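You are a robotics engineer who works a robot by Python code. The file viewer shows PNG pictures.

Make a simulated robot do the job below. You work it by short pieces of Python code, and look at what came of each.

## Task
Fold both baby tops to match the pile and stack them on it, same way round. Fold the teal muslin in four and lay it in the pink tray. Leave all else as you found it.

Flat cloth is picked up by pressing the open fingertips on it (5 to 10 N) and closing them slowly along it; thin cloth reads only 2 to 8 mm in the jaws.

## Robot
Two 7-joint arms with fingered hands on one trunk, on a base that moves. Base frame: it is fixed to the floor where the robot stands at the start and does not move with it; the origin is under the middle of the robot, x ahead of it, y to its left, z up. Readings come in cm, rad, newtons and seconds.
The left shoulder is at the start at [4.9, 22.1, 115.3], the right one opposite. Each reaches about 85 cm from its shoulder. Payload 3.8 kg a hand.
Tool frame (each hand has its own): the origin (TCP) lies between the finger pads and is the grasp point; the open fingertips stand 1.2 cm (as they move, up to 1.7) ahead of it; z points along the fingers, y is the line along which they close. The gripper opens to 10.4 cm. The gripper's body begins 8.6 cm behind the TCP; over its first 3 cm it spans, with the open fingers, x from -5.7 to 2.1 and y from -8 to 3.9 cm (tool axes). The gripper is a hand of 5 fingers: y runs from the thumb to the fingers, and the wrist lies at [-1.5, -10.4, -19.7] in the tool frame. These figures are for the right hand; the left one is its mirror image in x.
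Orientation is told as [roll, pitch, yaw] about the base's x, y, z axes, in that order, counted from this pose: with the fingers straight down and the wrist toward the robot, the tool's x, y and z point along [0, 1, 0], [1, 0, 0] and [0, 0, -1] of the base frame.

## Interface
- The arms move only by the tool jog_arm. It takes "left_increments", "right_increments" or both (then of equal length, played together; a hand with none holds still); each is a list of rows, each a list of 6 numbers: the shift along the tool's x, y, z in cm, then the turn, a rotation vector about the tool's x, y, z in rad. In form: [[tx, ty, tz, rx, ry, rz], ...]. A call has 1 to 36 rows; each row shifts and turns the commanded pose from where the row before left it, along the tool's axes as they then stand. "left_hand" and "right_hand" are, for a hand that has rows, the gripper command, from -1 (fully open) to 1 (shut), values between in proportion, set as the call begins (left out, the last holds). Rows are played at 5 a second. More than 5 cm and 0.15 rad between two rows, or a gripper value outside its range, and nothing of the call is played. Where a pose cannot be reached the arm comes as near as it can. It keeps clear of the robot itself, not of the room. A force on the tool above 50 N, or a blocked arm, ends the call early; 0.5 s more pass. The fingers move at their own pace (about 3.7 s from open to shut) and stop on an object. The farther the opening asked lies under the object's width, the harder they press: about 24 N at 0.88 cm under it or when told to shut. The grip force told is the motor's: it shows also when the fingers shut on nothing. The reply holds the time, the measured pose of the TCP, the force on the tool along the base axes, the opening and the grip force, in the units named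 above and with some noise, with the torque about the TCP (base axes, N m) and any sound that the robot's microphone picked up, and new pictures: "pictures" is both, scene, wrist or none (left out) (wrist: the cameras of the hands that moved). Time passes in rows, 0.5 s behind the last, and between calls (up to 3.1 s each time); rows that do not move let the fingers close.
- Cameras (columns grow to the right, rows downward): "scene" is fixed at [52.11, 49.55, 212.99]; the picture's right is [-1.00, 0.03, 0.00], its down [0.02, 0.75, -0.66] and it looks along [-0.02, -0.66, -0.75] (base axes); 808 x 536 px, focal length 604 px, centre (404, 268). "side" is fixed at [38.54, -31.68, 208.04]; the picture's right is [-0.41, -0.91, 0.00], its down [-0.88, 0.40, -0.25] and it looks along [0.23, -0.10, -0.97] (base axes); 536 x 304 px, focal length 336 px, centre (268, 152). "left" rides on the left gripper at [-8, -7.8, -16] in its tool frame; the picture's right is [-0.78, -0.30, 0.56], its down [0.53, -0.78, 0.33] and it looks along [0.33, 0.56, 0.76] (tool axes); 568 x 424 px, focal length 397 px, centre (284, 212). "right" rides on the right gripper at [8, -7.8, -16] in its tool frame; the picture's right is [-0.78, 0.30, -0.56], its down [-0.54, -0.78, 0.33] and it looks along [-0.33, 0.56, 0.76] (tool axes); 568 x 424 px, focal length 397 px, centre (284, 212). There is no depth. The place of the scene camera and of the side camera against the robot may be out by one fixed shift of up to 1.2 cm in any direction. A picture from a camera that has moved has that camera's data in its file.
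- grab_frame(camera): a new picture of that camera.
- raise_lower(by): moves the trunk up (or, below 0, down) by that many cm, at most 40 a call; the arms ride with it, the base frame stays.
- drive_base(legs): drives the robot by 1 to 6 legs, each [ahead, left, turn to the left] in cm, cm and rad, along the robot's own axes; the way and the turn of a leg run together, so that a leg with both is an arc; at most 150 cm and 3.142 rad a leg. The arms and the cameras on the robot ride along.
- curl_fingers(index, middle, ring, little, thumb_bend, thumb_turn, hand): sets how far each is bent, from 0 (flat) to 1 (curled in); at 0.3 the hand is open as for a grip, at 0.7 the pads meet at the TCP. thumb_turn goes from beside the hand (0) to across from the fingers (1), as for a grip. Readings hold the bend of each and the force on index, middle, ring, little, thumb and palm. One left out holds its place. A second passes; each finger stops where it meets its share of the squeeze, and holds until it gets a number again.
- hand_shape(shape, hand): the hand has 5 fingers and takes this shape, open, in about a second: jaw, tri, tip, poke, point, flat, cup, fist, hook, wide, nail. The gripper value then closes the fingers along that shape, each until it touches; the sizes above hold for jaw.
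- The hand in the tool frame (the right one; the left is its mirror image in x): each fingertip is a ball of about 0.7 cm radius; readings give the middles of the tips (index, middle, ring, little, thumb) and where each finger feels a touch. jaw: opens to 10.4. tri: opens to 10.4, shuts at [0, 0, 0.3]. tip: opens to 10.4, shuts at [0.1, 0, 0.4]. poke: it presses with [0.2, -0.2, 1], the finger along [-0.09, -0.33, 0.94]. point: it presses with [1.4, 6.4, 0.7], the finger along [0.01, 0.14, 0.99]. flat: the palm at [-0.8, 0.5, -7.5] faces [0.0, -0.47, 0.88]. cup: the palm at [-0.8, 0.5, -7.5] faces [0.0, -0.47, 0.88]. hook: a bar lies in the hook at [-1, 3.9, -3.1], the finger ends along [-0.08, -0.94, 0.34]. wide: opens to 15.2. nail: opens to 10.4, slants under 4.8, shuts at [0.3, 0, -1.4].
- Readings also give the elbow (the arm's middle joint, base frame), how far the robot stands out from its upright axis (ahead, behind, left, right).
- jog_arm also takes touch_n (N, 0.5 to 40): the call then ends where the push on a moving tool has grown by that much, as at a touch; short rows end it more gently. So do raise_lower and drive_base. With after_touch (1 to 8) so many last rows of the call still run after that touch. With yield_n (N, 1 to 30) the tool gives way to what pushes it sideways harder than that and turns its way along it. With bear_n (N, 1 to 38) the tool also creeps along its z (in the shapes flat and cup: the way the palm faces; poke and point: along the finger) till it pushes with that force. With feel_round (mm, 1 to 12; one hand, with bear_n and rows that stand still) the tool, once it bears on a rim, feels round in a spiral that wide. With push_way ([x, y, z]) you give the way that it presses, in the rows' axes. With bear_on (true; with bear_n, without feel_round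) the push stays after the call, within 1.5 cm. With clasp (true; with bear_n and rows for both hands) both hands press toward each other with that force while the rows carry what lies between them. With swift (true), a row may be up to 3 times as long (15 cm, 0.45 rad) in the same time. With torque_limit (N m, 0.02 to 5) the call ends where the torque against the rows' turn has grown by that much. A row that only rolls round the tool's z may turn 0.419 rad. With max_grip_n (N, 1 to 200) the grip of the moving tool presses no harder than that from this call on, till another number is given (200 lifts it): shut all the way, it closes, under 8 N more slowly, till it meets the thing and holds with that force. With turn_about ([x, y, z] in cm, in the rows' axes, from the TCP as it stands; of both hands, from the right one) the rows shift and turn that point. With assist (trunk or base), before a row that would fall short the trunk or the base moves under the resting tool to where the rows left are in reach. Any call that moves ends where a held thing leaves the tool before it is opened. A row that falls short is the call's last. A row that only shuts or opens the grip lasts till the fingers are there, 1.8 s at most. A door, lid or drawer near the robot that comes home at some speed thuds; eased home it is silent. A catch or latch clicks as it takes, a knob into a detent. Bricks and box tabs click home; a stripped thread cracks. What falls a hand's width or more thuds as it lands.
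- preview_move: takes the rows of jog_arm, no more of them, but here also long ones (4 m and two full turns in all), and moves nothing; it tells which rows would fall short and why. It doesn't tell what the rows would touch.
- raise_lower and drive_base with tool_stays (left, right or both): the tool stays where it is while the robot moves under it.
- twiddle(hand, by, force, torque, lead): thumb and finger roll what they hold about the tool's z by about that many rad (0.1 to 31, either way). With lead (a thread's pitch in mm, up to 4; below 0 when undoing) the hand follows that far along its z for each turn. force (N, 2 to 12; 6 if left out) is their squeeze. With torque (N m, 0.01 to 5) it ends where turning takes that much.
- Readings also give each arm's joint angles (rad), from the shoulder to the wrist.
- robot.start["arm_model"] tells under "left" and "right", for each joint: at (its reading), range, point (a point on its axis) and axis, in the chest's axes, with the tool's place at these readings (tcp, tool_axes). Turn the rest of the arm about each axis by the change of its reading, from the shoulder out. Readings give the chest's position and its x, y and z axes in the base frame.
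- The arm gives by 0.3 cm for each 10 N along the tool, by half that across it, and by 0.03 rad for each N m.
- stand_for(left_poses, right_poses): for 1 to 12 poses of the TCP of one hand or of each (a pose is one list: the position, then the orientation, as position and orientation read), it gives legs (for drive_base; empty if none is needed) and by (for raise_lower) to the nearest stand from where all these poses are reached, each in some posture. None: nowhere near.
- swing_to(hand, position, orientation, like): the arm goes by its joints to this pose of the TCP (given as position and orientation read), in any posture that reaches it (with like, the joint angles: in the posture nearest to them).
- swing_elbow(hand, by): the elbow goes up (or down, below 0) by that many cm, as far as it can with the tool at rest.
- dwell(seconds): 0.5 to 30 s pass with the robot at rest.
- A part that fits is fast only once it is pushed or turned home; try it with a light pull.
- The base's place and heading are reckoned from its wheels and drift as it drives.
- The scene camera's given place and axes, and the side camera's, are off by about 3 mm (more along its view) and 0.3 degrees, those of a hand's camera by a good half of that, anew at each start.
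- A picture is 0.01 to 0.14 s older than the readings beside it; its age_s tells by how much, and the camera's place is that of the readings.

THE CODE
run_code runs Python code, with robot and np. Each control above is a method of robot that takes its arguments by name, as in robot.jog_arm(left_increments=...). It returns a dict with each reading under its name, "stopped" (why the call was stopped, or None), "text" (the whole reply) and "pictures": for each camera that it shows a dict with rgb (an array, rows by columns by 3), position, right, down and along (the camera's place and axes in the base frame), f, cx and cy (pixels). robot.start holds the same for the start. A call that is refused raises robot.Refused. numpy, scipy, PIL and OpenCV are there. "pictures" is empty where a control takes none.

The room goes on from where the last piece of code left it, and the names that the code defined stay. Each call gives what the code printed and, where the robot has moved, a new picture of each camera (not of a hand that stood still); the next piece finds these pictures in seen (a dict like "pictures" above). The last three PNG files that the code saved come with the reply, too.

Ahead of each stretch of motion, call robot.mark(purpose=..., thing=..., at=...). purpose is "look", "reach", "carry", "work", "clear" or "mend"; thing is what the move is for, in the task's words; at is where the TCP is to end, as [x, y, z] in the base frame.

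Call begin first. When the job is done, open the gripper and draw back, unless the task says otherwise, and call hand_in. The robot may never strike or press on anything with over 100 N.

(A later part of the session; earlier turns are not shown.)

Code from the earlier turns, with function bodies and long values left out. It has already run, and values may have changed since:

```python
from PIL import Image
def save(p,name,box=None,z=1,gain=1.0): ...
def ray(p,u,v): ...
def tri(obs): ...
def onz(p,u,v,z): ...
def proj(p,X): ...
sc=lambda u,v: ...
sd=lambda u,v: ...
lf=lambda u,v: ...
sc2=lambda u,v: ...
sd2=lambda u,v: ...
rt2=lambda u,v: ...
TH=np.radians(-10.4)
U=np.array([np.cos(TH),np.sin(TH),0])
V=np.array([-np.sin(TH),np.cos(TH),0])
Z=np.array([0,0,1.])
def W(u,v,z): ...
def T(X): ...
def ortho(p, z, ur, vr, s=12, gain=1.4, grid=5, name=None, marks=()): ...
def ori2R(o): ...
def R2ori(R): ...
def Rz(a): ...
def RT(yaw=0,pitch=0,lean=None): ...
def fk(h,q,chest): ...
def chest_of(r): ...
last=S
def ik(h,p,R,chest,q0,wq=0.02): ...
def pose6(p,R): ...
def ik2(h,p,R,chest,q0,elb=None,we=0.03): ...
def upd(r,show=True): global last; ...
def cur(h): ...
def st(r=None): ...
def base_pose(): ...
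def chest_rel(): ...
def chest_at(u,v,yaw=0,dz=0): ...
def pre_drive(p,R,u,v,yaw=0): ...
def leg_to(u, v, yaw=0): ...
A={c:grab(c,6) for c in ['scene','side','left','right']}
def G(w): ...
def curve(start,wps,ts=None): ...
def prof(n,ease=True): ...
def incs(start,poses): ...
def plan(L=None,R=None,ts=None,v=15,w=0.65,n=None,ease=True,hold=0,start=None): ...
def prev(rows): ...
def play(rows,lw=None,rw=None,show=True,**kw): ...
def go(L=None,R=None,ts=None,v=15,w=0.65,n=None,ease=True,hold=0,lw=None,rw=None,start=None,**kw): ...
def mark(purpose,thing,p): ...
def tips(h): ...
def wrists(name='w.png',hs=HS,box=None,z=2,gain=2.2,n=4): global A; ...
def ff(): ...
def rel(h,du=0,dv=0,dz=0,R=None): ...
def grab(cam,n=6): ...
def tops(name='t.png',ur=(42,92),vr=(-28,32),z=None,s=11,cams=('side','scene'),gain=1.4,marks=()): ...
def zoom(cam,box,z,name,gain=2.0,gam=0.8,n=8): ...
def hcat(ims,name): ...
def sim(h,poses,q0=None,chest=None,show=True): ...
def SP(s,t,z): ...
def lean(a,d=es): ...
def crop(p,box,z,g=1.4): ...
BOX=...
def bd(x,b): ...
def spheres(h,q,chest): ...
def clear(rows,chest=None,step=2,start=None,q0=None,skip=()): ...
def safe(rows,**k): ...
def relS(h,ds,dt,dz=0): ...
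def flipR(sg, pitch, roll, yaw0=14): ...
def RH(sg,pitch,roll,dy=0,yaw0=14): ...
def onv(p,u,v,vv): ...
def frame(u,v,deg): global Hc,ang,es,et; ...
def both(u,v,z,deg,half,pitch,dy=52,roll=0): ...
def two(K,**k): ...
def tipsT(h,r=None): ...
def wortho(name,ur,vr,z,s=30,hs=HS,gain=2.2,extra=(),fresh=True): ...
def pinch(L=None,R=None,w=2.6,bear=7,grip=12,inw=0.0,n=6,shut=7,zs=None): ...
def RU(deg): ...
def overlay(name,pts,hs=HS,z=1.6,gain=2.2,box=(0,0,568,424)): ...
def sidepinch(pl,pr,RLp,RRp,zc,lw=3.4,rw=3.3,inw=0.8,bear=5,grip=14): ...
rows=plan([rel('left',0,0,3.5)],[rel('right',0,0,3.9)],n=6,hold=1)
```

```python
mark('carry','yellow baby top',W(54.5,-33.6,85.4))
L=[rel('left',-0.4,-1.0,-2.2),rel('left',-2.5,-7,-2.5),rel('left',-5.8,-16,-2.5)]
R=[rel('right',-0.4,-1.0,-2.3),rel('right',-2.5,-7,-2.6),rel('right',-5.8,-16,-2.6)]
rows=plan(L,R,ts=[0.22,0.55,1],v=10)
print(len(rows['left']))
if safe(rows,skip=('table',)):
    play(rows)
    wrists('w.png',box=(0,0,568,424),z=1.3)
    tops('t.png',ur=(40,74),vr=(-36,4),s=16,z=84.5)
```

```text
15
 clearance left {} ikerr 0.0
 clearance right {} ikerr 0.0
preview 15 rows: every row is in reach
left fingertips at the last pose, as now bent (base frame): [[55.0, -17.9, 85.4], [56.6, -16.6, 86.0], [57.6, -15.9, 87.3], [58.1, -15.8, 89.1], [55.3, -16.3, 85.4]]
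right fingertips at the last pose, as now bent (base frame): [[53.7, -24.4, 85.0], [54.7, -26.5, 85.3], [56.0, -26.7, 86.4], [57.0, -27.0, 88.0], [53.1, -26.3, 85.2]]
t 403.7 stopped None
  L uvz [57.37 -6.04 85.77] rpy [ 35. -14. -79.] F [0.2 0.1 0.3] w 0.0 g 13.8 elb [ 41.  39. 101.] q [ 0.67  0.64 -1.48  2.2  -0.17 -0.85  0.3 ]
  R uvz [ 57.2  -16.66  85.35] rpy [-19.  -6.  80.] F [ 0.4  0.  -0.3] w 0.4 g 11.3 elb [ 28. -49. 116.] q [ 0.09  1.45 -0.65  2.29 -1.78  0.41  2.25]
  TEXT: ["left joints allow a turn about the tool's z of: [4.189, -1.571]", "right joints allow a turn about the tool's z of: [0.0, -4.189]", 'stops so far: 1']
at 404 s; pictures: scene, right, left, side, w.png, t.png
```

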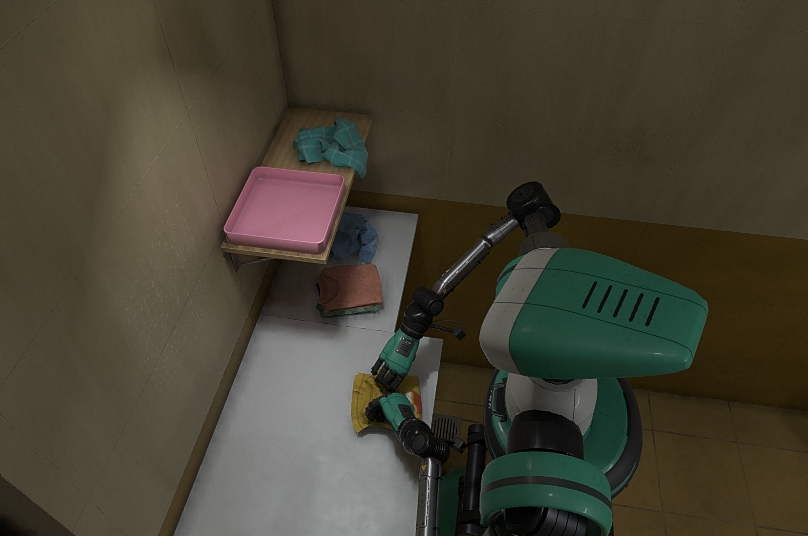

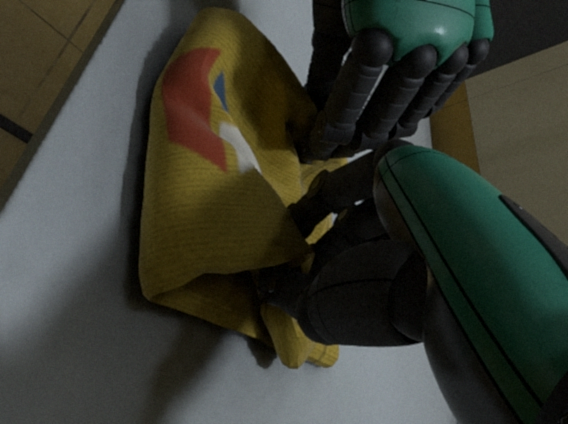

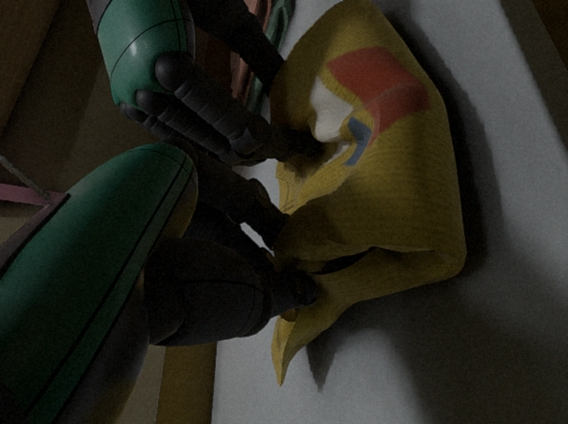

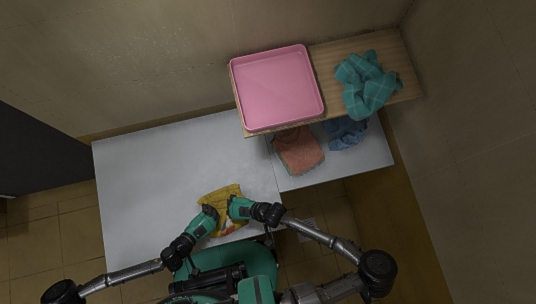

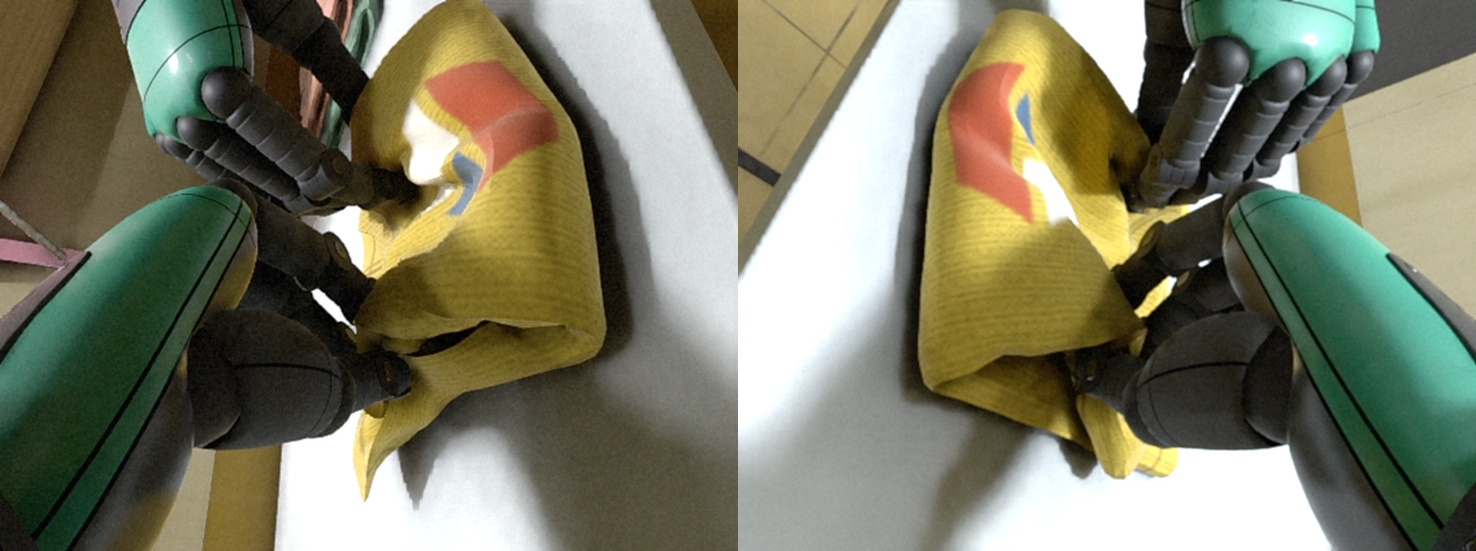

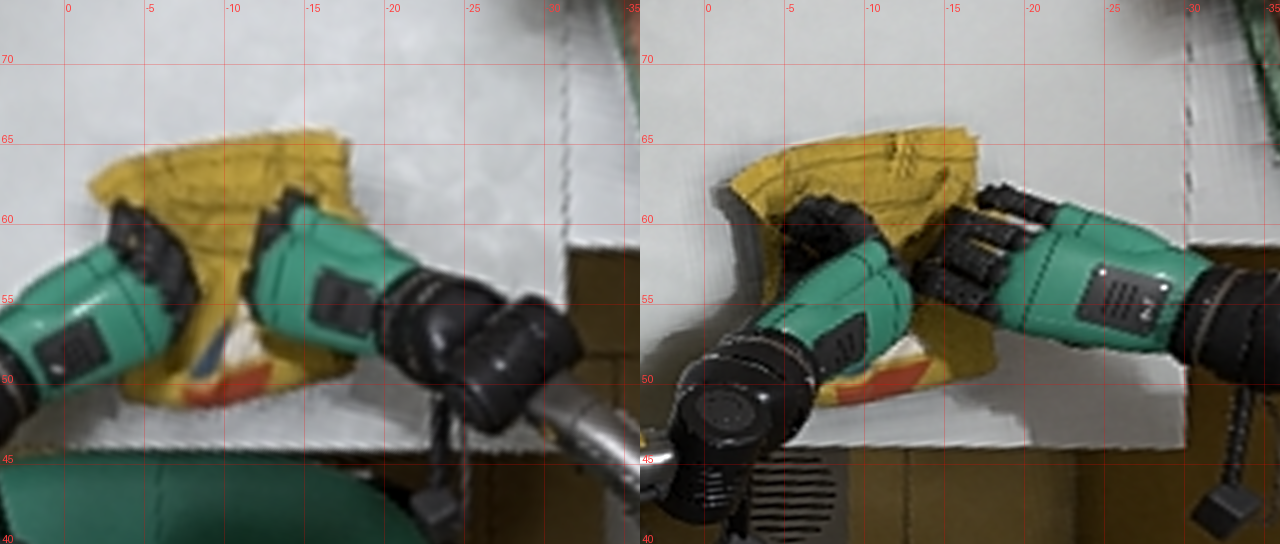

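```python
leg=leg_to(20.5,-15.8,0);print(leg, T(base_pose()[0]),np.degrees(base_pose()[1]-TH))
r=upd(robot.drive_base(legs=[leg]))
print(T(base_pose()[0]),np.degrees(base_pose()[1]-TH))
wrists('w.png',box=(0,0,568,424),z=1.3)
tops('t.png',ur=(40,74),vr=(-54,-14),s=16,z=82.9)
wortho('o.png',(42,66),(-42,-18),82.9,s=28,fresh=False)
```

```text
[-2.668936010161615, -17.821761155723042, 0.005485757792589724] [23.22  2.01  0.  ] -0.314310768946394
t 405.9 stopped None
  L uvz [ 54.54 -24.07  85.74] rpy [ 35. -14. -79.] F [ 0.1 -0.5  0.5] w 0.0 g 13.7 elb [ 38.  21. 101.] q [ 0.67  0.64 -1.48  2.2  -0.17 -0.85  0.3 ]
  R uvz [ 54.41 -34.67  85.35] rpy [-19.  -6.  81.] F [ 0.2 -0.1 -0.5] w 0.4 g 11.0 elb [ 26. -67. 116.] q [ 0.09  1.45 -0.65  2.29 -1.78  0.42  2.25]
  TEXT: ['stops so far: 1']
[ 20.28 -16.15   0.  ] -0.6007896665118059
at 406 s; pictures: scene, right, left, side, w.png, t.png, o.png
```

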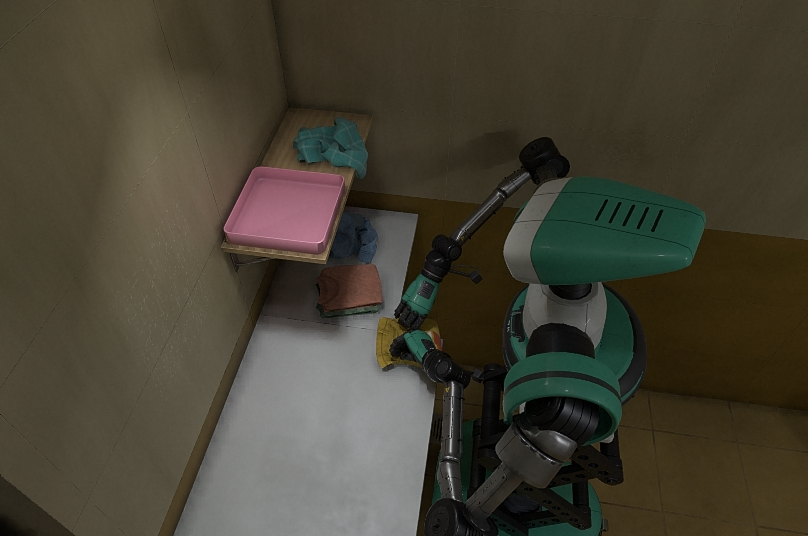

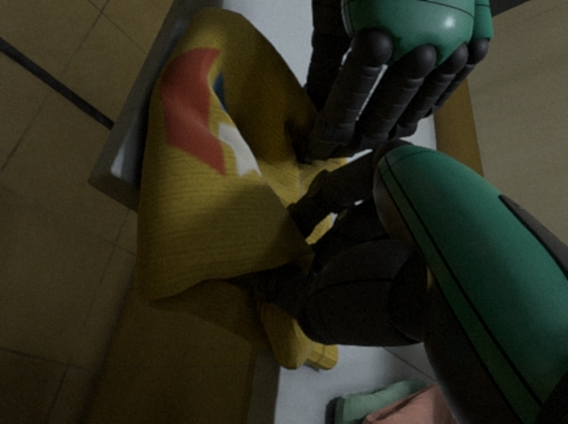

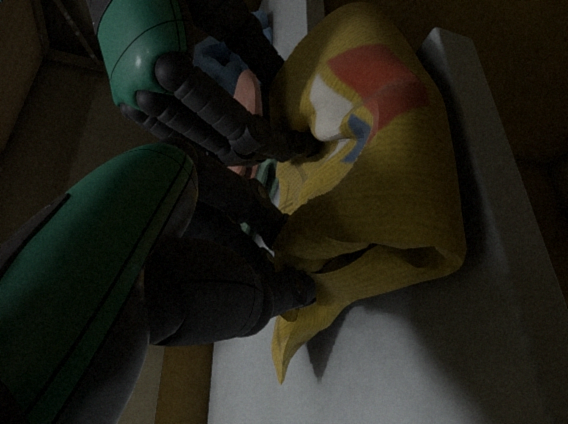

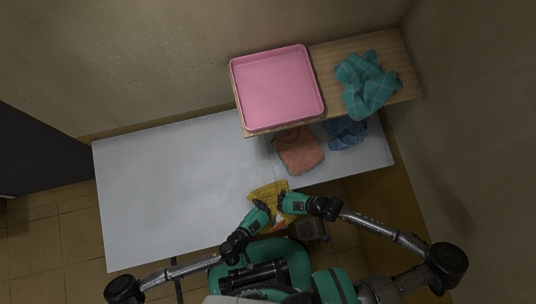

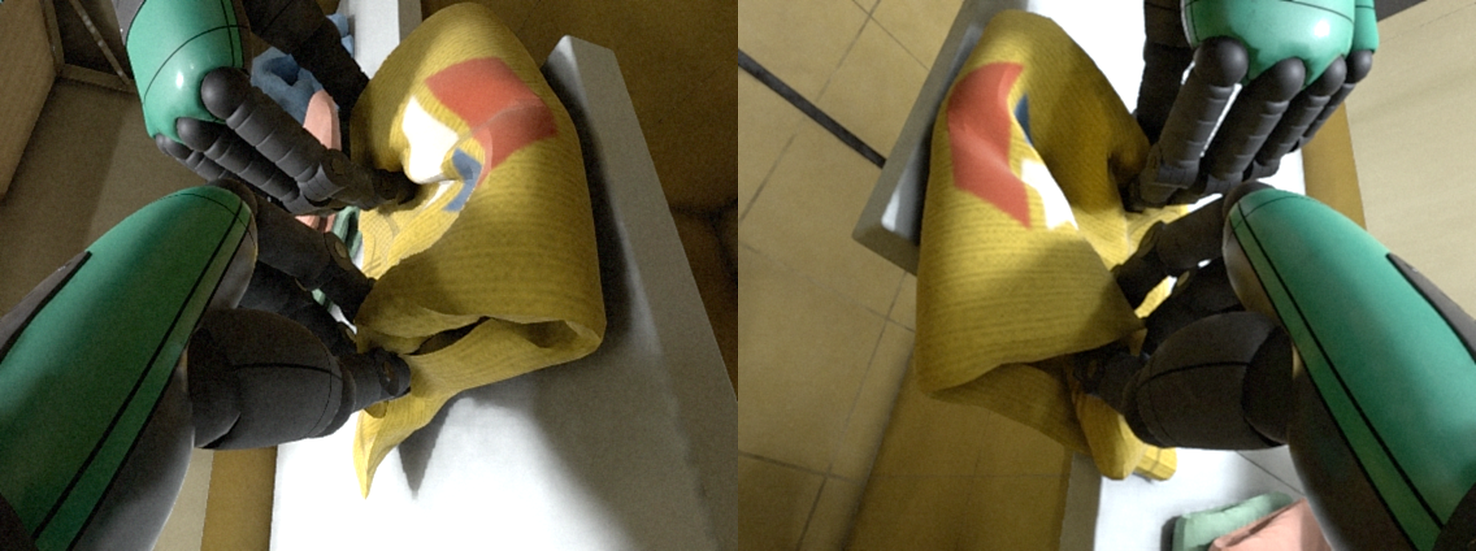

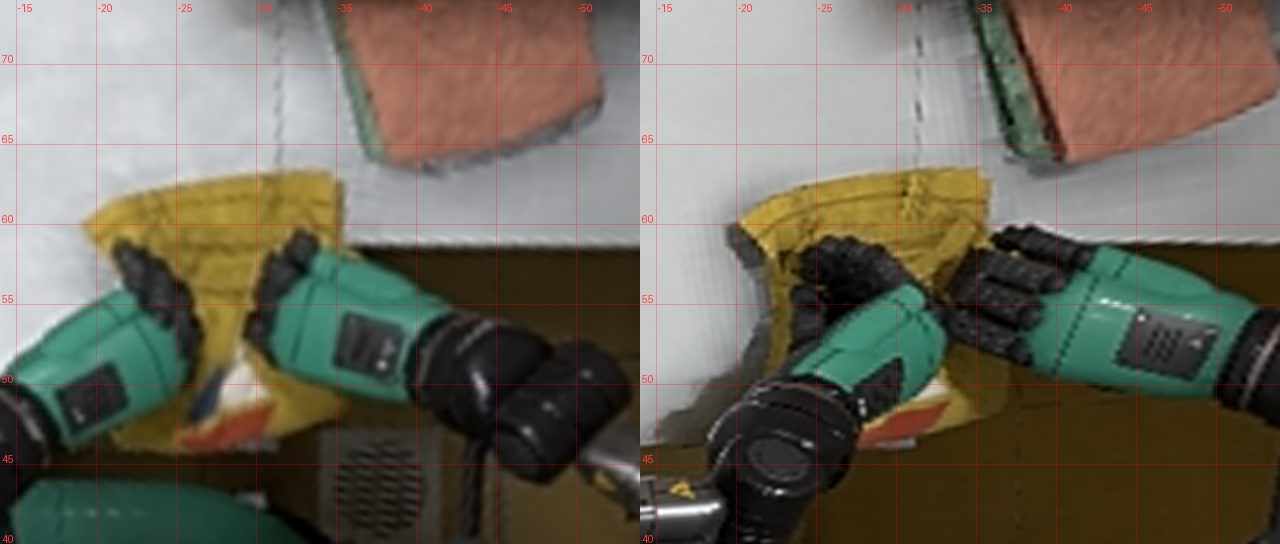

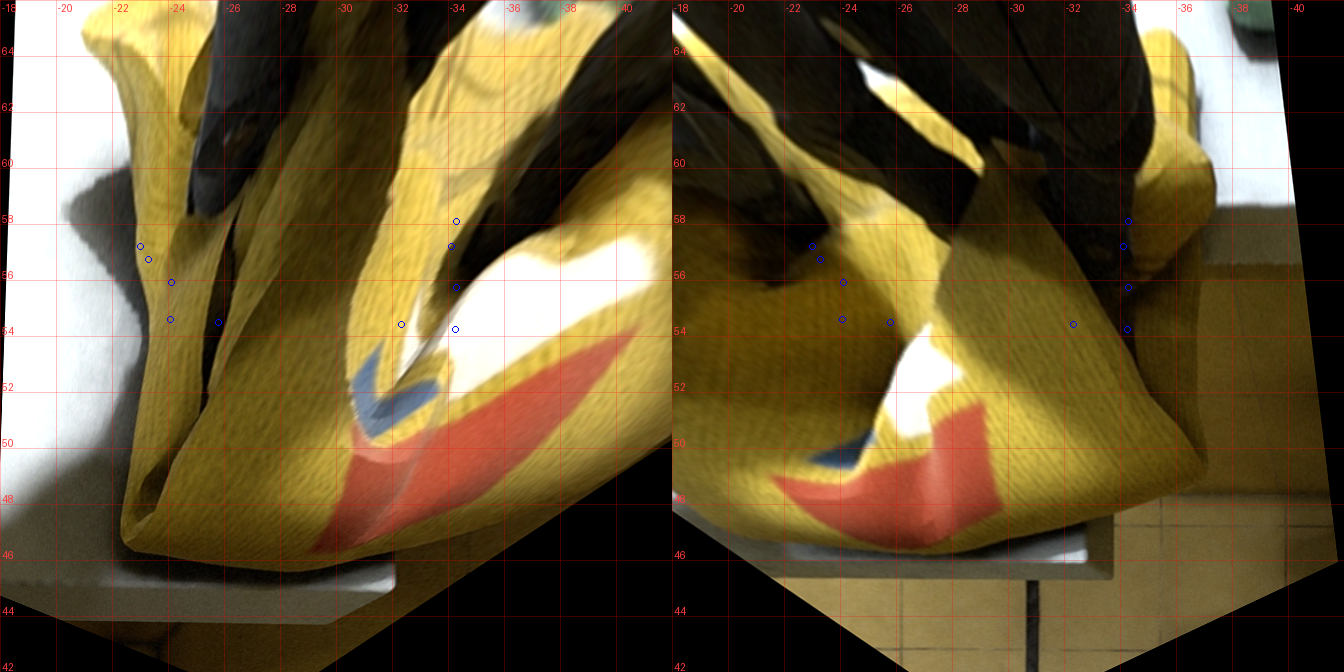

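```python
mark('reach','yellow baby top',W(54.3,-34.6,84.0))
Rg=RH(1,52,10,32,3)
R=[(W(54.0,-37.2,86.4),RH(1,16,18,18,3)),(W(53.2,-39.0,85.2),RH(1,38,13,27,3)),(W(53.2,-38.2,83.9),Rg)]
L=[rel('left',-0.2,-0.4,-0.2),rel('left',-0.5,-1.1,-0.5),rel('left',-0.6,-1.4,-0.6)]
rows=plan(L,R,ts=[0.35,0.72,1],v=10,w=0.55)
print(len(rows['left']))
for p,Rr in R:
    print([T(p+Rr@np.array(t)).round(1) for t in ([0.6,4.4,0.7],[-4.3,4.4,-1.6],[0,-4.5,0.6])])
if safe(rows,skip=('table',)):
    play(rows,rw=7.5)
    wrists('w.png',box=(0,0,568,424),z=1.3)
    wortho('o.png',(42,66),(-44,-20),82.9,s=28,fresh=False)
    print(tipsT('right'))
```

```text
13
[array([ 54.4, -32.8,  87.2]), array([ 58. , -34.7,  90.6]), array([ 53.5, -41.2,  84.3])]
[array([ 53.7, -35.2,  87.6]), array([ 57.1, -38.5,  90.2]), array([ 52.7, -41.9,  81.7])]
[array([ 53.7, -35.1,  87.1]), array([ 56.8, -39.1,  89.1]), array([ 52.8, -40.2,  79.8])]
 clearance left {} ikerr 0.0
 clearance right {'rwall': (np.float64(2.8), 'elbow', 4)} ikerr 0.0
preview 13 rows: every row is in reach
left fingertips at the last pose, as now bent (base frame): [[48.1, -36.4, 84.8], [49.8, -35.1, 85.5], [50.8, -34.3, 86.7], [51.2, -34.2, 88.5], [48.5, -34.7, 84.8]]
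right fingertips at the last pose, as now bent (base frame): [[45.9, -45.5, 85.5], [46.8, -47.3, 84.3], [47.8, -48.4, 85.2], [48.3, -50.0, 86.2], [45.3, -46.7, 84.1]]
t 409.0 stopped None
  L uvz [ 53.95 -25.35  85.16] rpy [ 35. -14. -79.] F [ 0.6 -0.2  1.4] w 0.0 g 14.2 elb [ 38.  20. 100.] q [ 0.65  0.59 -1.49  2.17 -0.2  -0.87  0.3 ]
  R uvz [ 53.26 -38.13  83.9 ] rpy [-15. -56.  74.] F [-0.1 -0.2 -0.3] w 7.44 g 0.0 elb [ 25. -66. 112.] q [ 0.05  1.32 -0.95  1.7   0.36  1.05  0.25]
  TEXT: ["left joints allow a turn about the tool's z of: [4.189, -1.396]", "right joints allow a turn about the tool's z of: [2.269, -3.491]", 'stops so far: 1']
[array([ 53.59, -35.19,  87.35]), array([ 55.08, -35.93,  87.6 ]), array([ 56.35, -37.08,  88.08]), array([ 56.94, -38.67,  88.96]), array([ 52.71, -40.32,  80.02])]
at 409 s; pictures: scene, right, left, side, w.png, o.png
```

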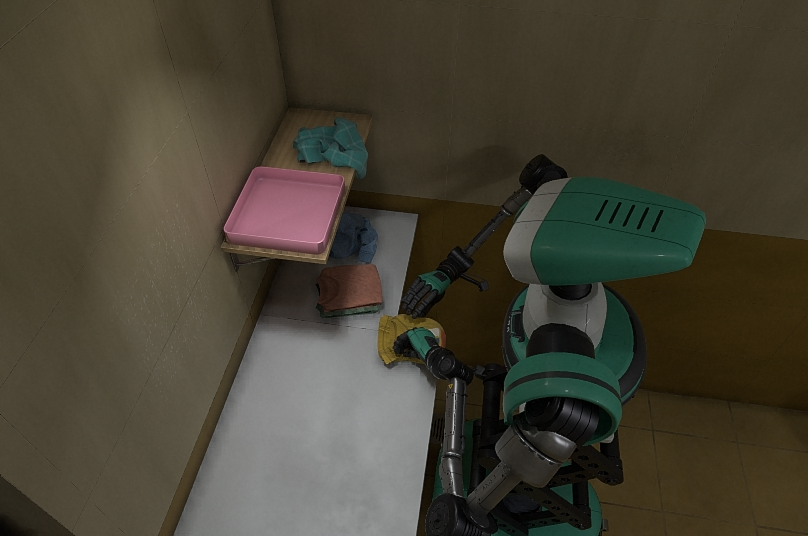

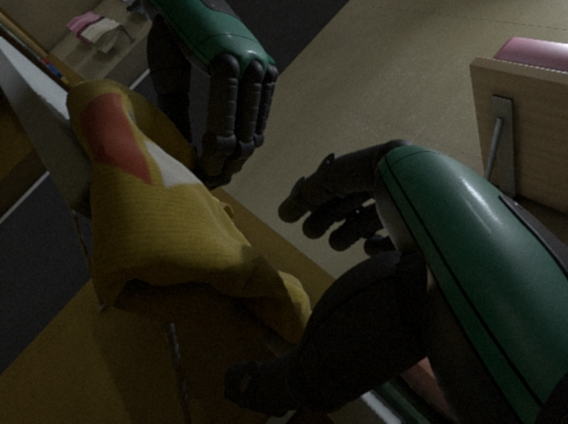

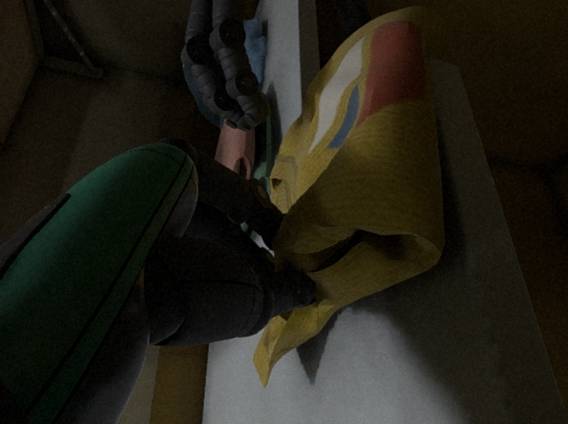

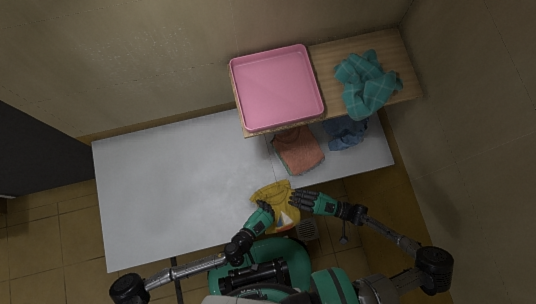

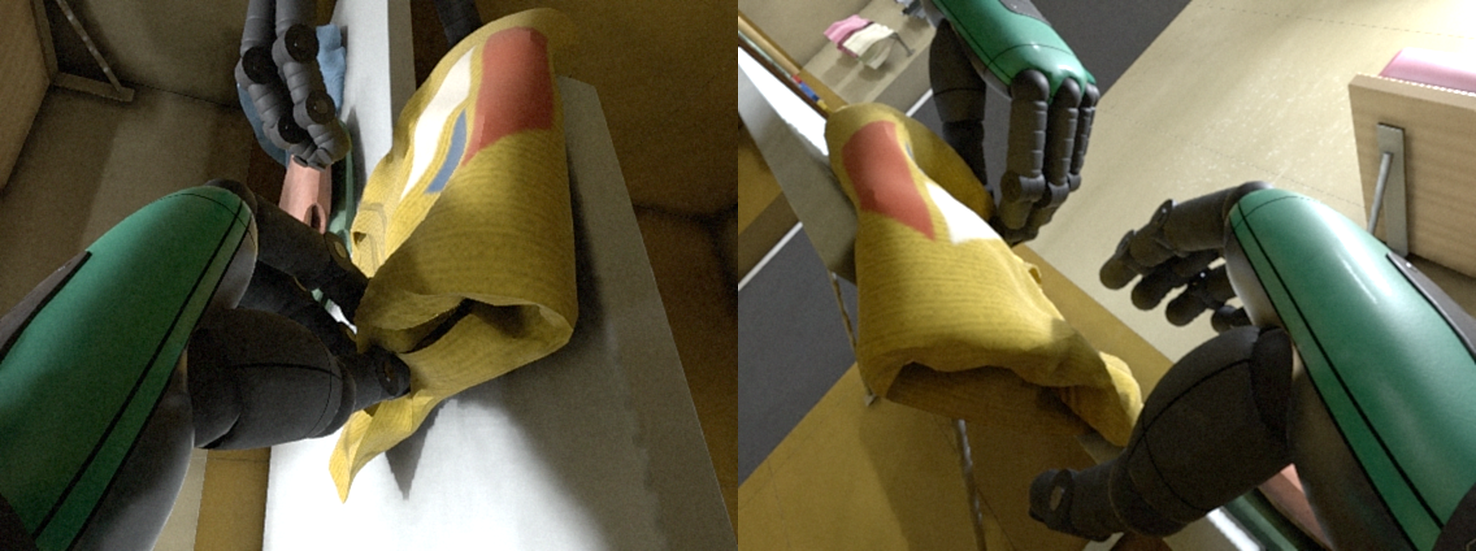

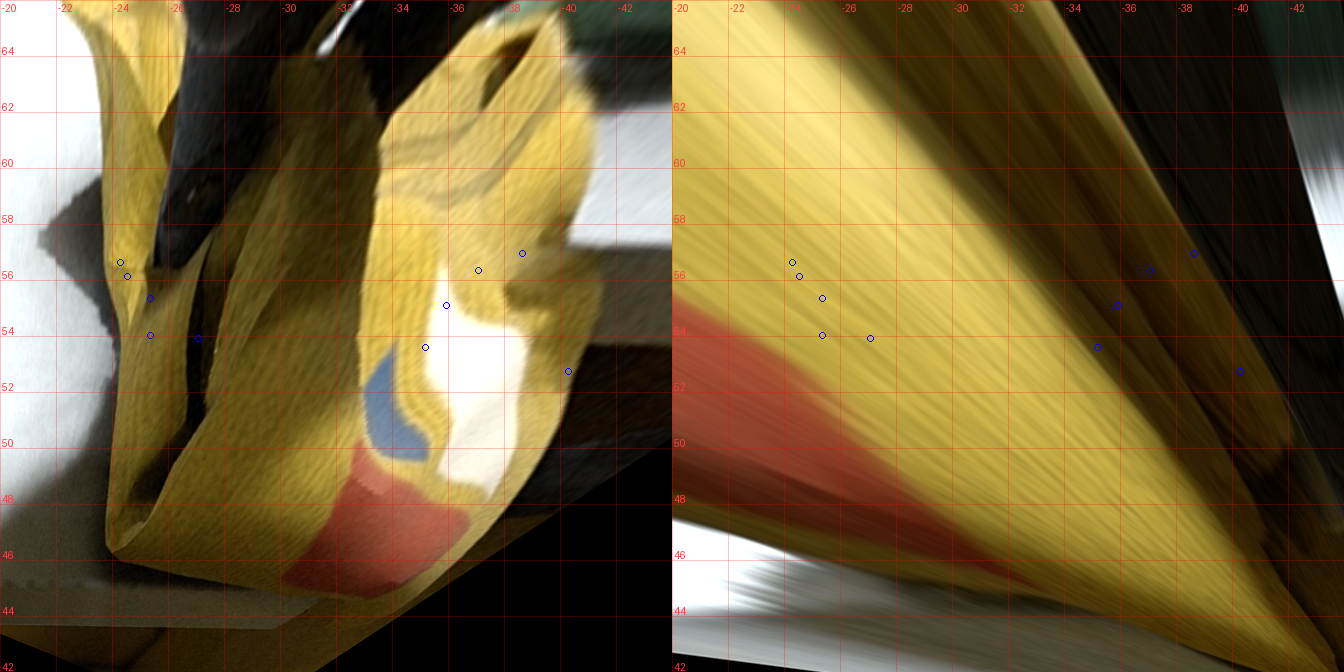

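```python
zoom('right',(60,150,380,424),4,'z.png',gain=3.0)
def onv(p,x,y,v):
    o,d=ray(p,x,y);o=T(o);d=T(d);return o+d*(v-o[1])/d[1]
for px in [(105,305),(180,325),(230,338),(260,346),(200,282),(240,296)]:
    print(px,[onv(A['right'],*px,v).round(1) for v in(-37,-38,-39)])
print(T(A['right']['position']))
print(proj(A['right'],W(46,-32.8,82.9)),proj(A['right'],W(46,-32.8,80.4)),proj(A['right'],W(58.6,-32.8,82.9)),proj(A['right'],W(58.6,-45,82.9)))
tops('t.png',ur=(40,70),vr=(-48,-16),s=20,z=83.5,gain=2)
```

```text
(105, 305) [array([ 47.3, -37. ,  79.2]), array([ 46.5, -38. ,  79.7]), array([ 45.7, -39. ,  80.1])]
(180, 325) [array([ 51.2, -37. ,  79.7]), array([ 50.1, -38. ,  80.1]), array([ 49. , -39. ,  80.5])]
(230, 338) [array([ 54.8, -37. ,  80.2]), array([ 53.4, -38. ,  80.6]), array([ 52. , -39. ,  80.9])]
(260, 346) [array([ 57.5, -37. ,  80.5]), array([ 55.9, -38. ,  80.9]), array([ 54.3, -39. ,  81.2])]
(200, 282) [array([ 50.3, -37. ,  81.9]), array([ 49.3, -38. ,  82.1]), array([ 48.3, -39. ,  82.3])]
(240, 296) [array([ 53.1, -37. ,  82.3]), array([ 51.9, -38. ,  82.5]), array([ 50.6, -39. ,  82.7])]
[ 37.42 -49.57  84.79]
[111.76 173.11] [ 70.74 215.87] [256.4  280.79] [401.99 426.28]
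at 409 s; pictures: z.png, t.png
```

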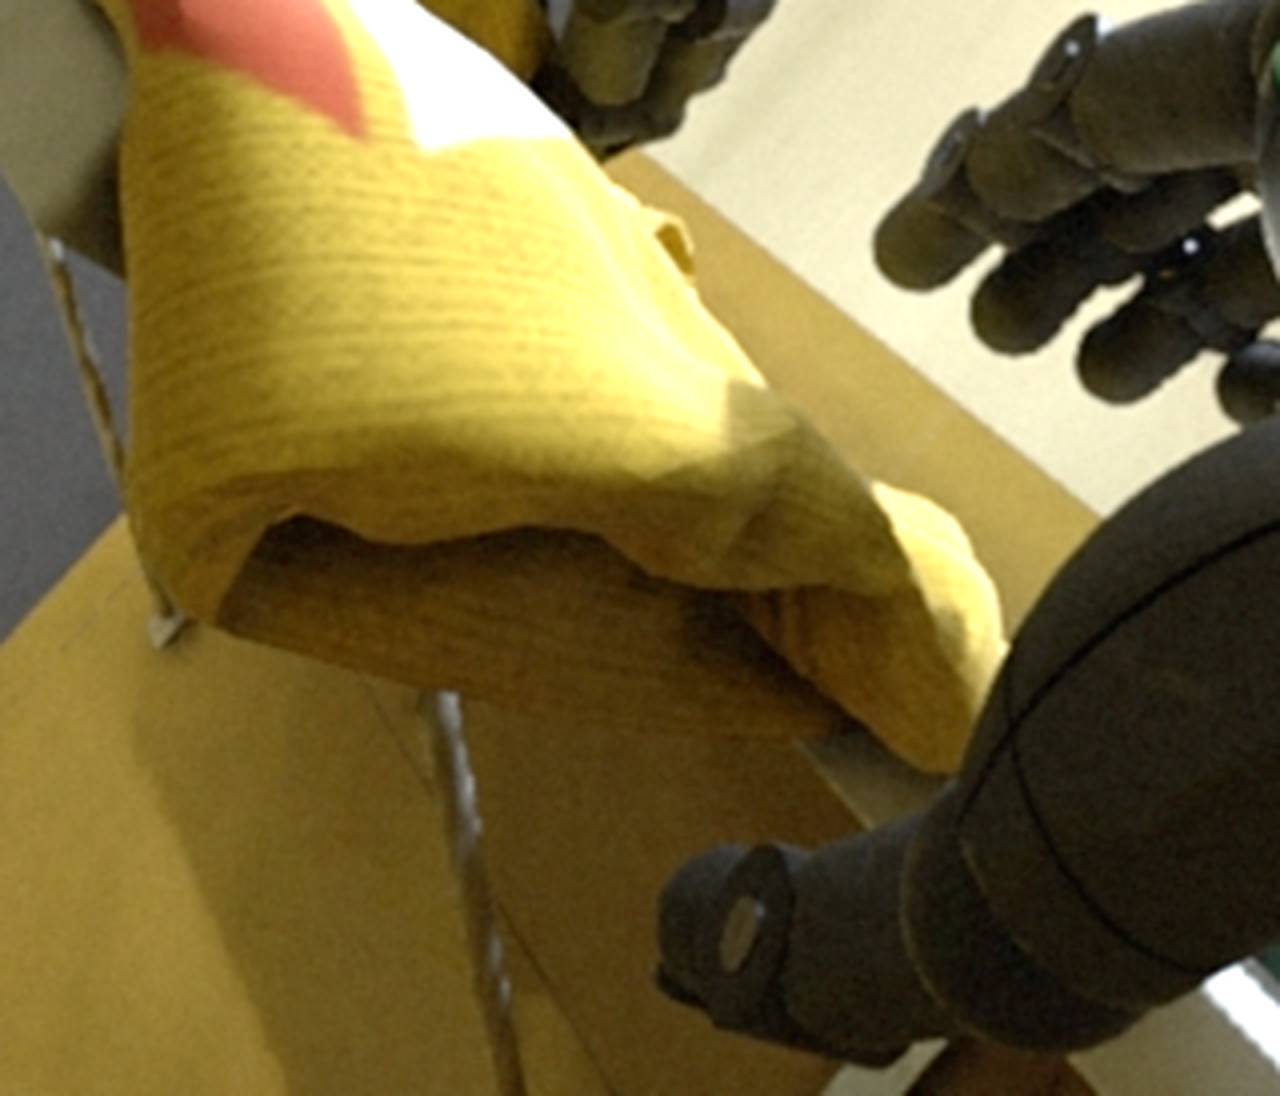

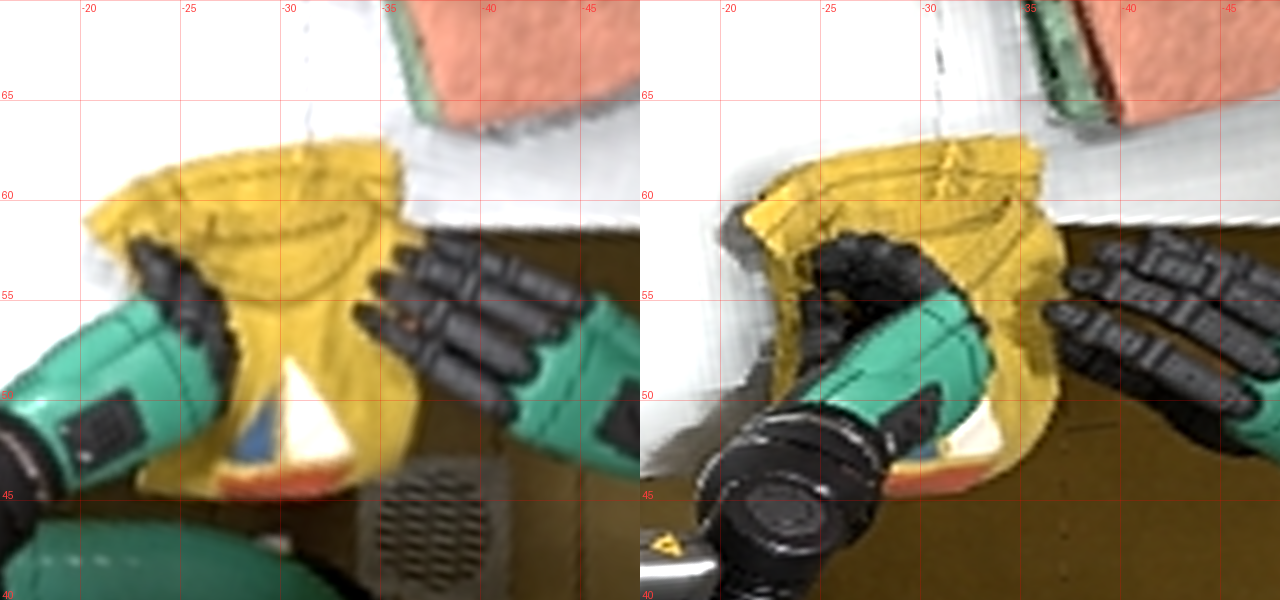

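```python
R=[(W(53.5,-37.4,82.9),Rg),(W(54.6,-33.7,83.1),Rg)]
rows=plan(None,R,ts=[0.45,1],n=8)
r=play(rows,rw=9.5,touch_n=10)
print(tipsT('right'))
A['right']=grab('right',4);im1=Image.fromarray((255*np.clip(A['right']['rgb']*3/255.,0,1)**0.8).astype(np.uint8))
if not r['stopped']:
    rows=plan(None,[(W(54.8,-34.1,84.1),Rg)],n=10,hold=9)
    play(rows,rw=0,max_grip_n=14)
    print(last['right_fingertips'])
A['right']=grab('right',4);im2=Image.fromarray((255*np.clip(A['right']['rgb']*3/255.,0,1)**0.8).astype(np.uint8))
hcat([i.crop((60,60,460,424)).resize((800,728),Image.LANCZOS) for i in (im1,im2)],'z.png')
```

```text
t 411.7 stopped None
  L uvz [ 53.95 -25.4   85.16] rpy [ 35. -14. -79.] F [0.3 0.  1.3] w 0.0 g 13.8 elb [ 38.  20. 100.] q [ 0.65  0.58 -1.49  2.16 -0.2  -0.87  0.3 ]
  R uvz [ 54.6  -33.69  83.06] rpy [-15. -56.  73.] F [ 0.   0.  -0.5] w 9.58 g 0.0 elb [ 25. -65. 109.] q [ 0.09  1.22 -0.96  1.72  0.31  0.93  0.25]
  TEXT: ["right joints allow a turn about the tool's z of: [2.269, -3.491]", 'stops so far: 1']
[array([ 55.1 , -30.23,  87.35]), array([ 56.6 , -31.02,  87.52]), array([ 57.81, -32.13,  87.98]), array([ 58.3 , -34.21,  89.15]), array([ 53.81, -36.4 ,  78.25])]
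t 419.3 stopped None
  L uvz [ 53.94 -25.42  85.15] rpy [ 35. -14. -79.] F [ 0.3 -0.9  0.7] w 0.0 g 13.9 elb [ 38.  20. 100.] q [ 0.65  0.58 -1.49  2.16 -0.2  -0.87  0.3 ]
  R uvz [ 54.75 -34.1   84.14] rpy [-16. -56.  74.] F [ 0.2  1.  -0.1] w 0.12 g 13.7 elb [ 25. -65. 110.] q [ 0.09  1.25 -0.95  1.75  0.33  0.93  0.25]
  TEXT: ["right joints allow a turn about the tool's z of: [2.269, -3.491]", 'stops so far: 1']
[[0.59, 1.04, 0.54], [-1.08, 0.75, 0.51], [-2.8, 0.17, 0.08], [-4.27, 0.22, -1.14], [0.04, -1.18, 0.36]]
at 419 s; pictures: scene, right, side, z.png
```

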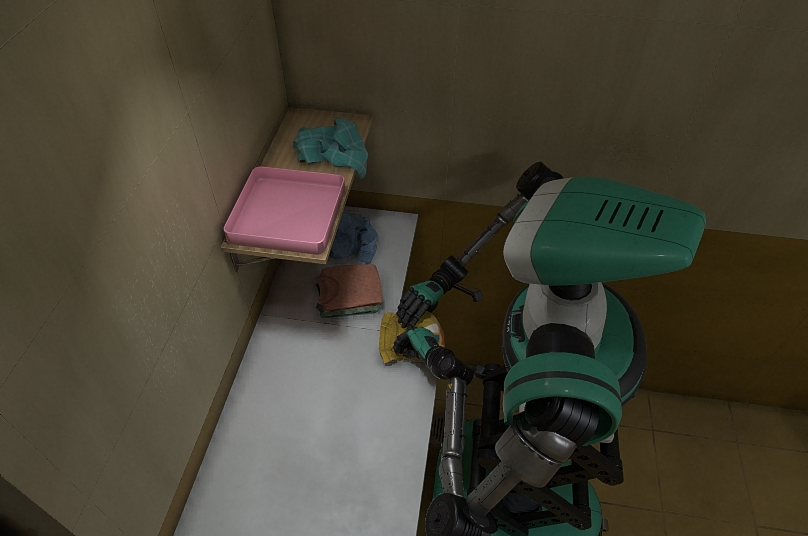

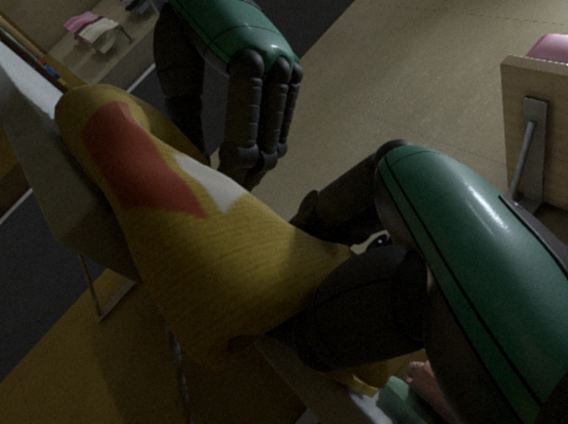

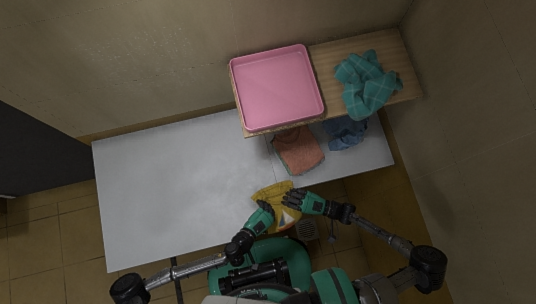

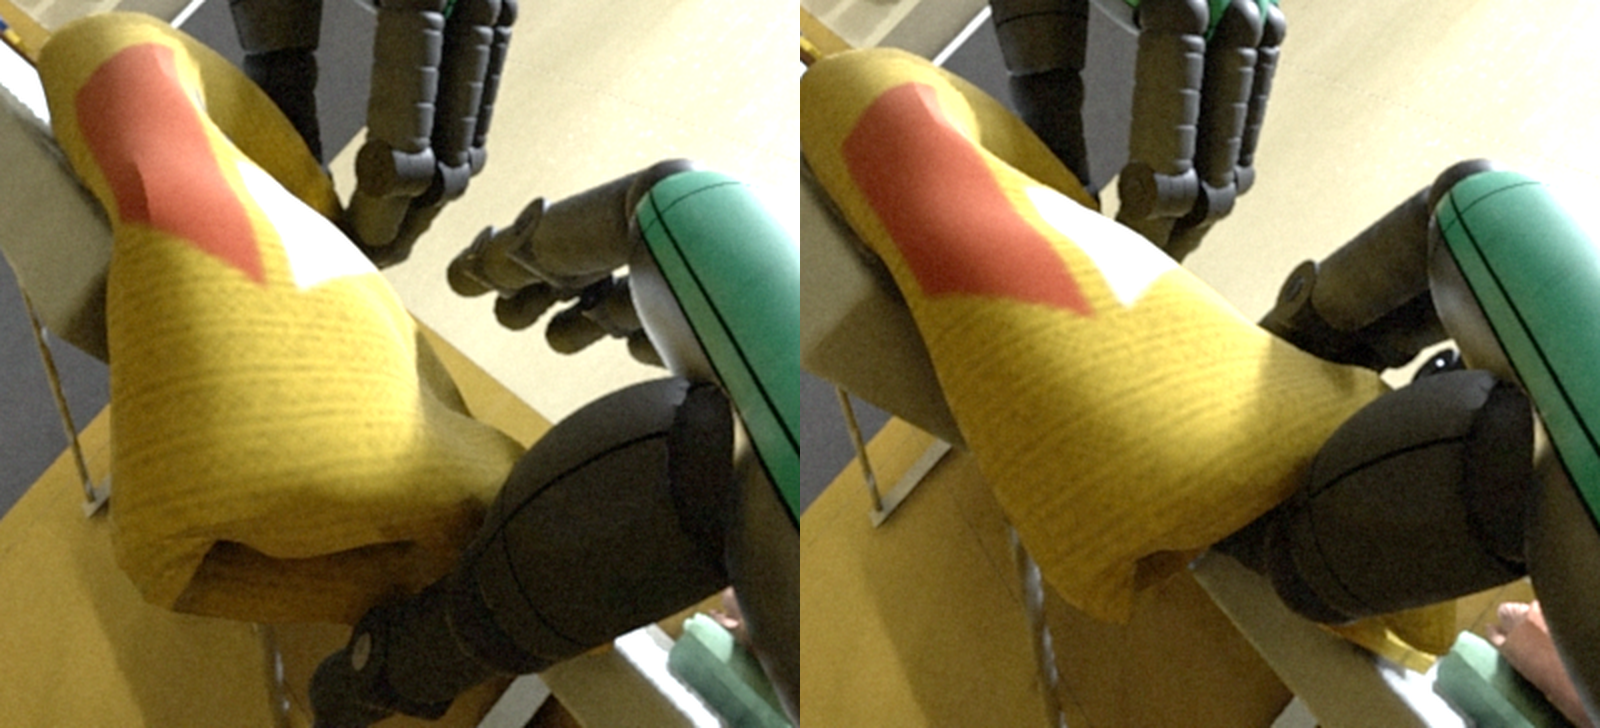

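```python
RL0=cur('left')[1]
def pair(u,v,z,deg,half,RLx,RRx,dzr=0):
    a=np.radians(deg);t=-np.sin(a)*U+np.cos(a)*V;c=W(u,v,z)
    return (c+half*t,RLx),(c-half*t+dzr*Z,RRx)
def Qz(d): return Rz(np.radians(d))
K=[pair(54.6,-29.9,89.5,5.8,4.37,Qz(0.5)@RL0,RH(1,46,11,32,3.5),-0.6),
   pair(60.5,-33.6,93.6,9,4.37,Qz(3.7)@RL0,RH(1,34,14,33,7),-0.3),
   pair(72.4,-41.4,92.6,15.3,4.37,Qz(10)@RL0,RH(1,26,16,35,13),-0.2)]
mark('carry','yellow baby top',W(73.2,-41.5,88.5))
rows=plan([k[0] for k in K],[k[1] for k in K],ts=[0.24,0.52,1],v=12,hold=1)
print(len(rows['left']))
if safe(rows,skip=('table',)):
    play(rows)
    print(last['left_fingertips'],last['right_fingertips'])
    wrists('w.png',box=(0,0,568,424),z=1.3,gain=2.8)
    wortho('o.png',(60,86),(-55,-30),86.5,s=26,fresh=False,gain=2.8)
    tops('t.png',ur=(56,90),vr=(-60,-24),s=18,z=86.5,gain=2)
```

```text
20
 clearance left {} ikerr 0.0
 clearance right {'rwall': (np.float64(3.1), 'elbow', 8)} ikerr 0.0
preview 20 rows: every row is in reach
left fingertips at the last pose, as now bent (base frame): [[63.3, -51.1, 92.3], [64.7, -49.5, 92.9], [65.6, -48.6, 94.2], [66.0, -48.4, 96.0], [63.4, -49.4, 92.2]]
right fingertips at the last pose, as now bent (base frame): [[64.2, -57.0, 92.4], [65.5, -58.2, 92.6], [66.5, -59.6, 93.0], [67.1, -60.9, 94.4], [63.8, -59.1, 91.5]]
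t 423.8 stopped None
  L uvz [ 71.31 -37.17  92.6 ] rpy [ 35. -14. -69.] F [ 0.5 -1.5  0.4] w 0.0 g 14.4 elb [ 47.   4. 104.] q [ 0.96  0.03 -1.31  1.51  0.1  -0.92  0.21]
  R uvz [ 73.6  -45.75  92.34] rpy [-16. -34.  76.] F [-0.1  2.  -0.6] w 0.09 g 14.1 elb [ 33. -64. 111.] q [ 0.69  1.14 -0.84  1.34 -0.51  0.96  1.24]
  TEXT: ["left joints allow a turn about the tool's z of: [1.571, -0.873]", "right joints allow a turn about the tool's z of: [4.014, -4.538]", 'stops so far: 1']
[[-0.72, 1.57, 0.38], [1.23, 0.36, 0.6], [2.81, 0.03, -0.02], [4.22, 0.28, -1.12], [-0.19, -0.08, 0.36]] [[0.58, 0.96, 0.49], [-1.08, 0.75, 0.51], [-2.8, 0.17, 0.08], [-4.27, 0.22, -1.14], [0.04, -1.18, 0.36]]
at 424 s; pictures: scene, right, left, side, w.png, o.png, t.png
```

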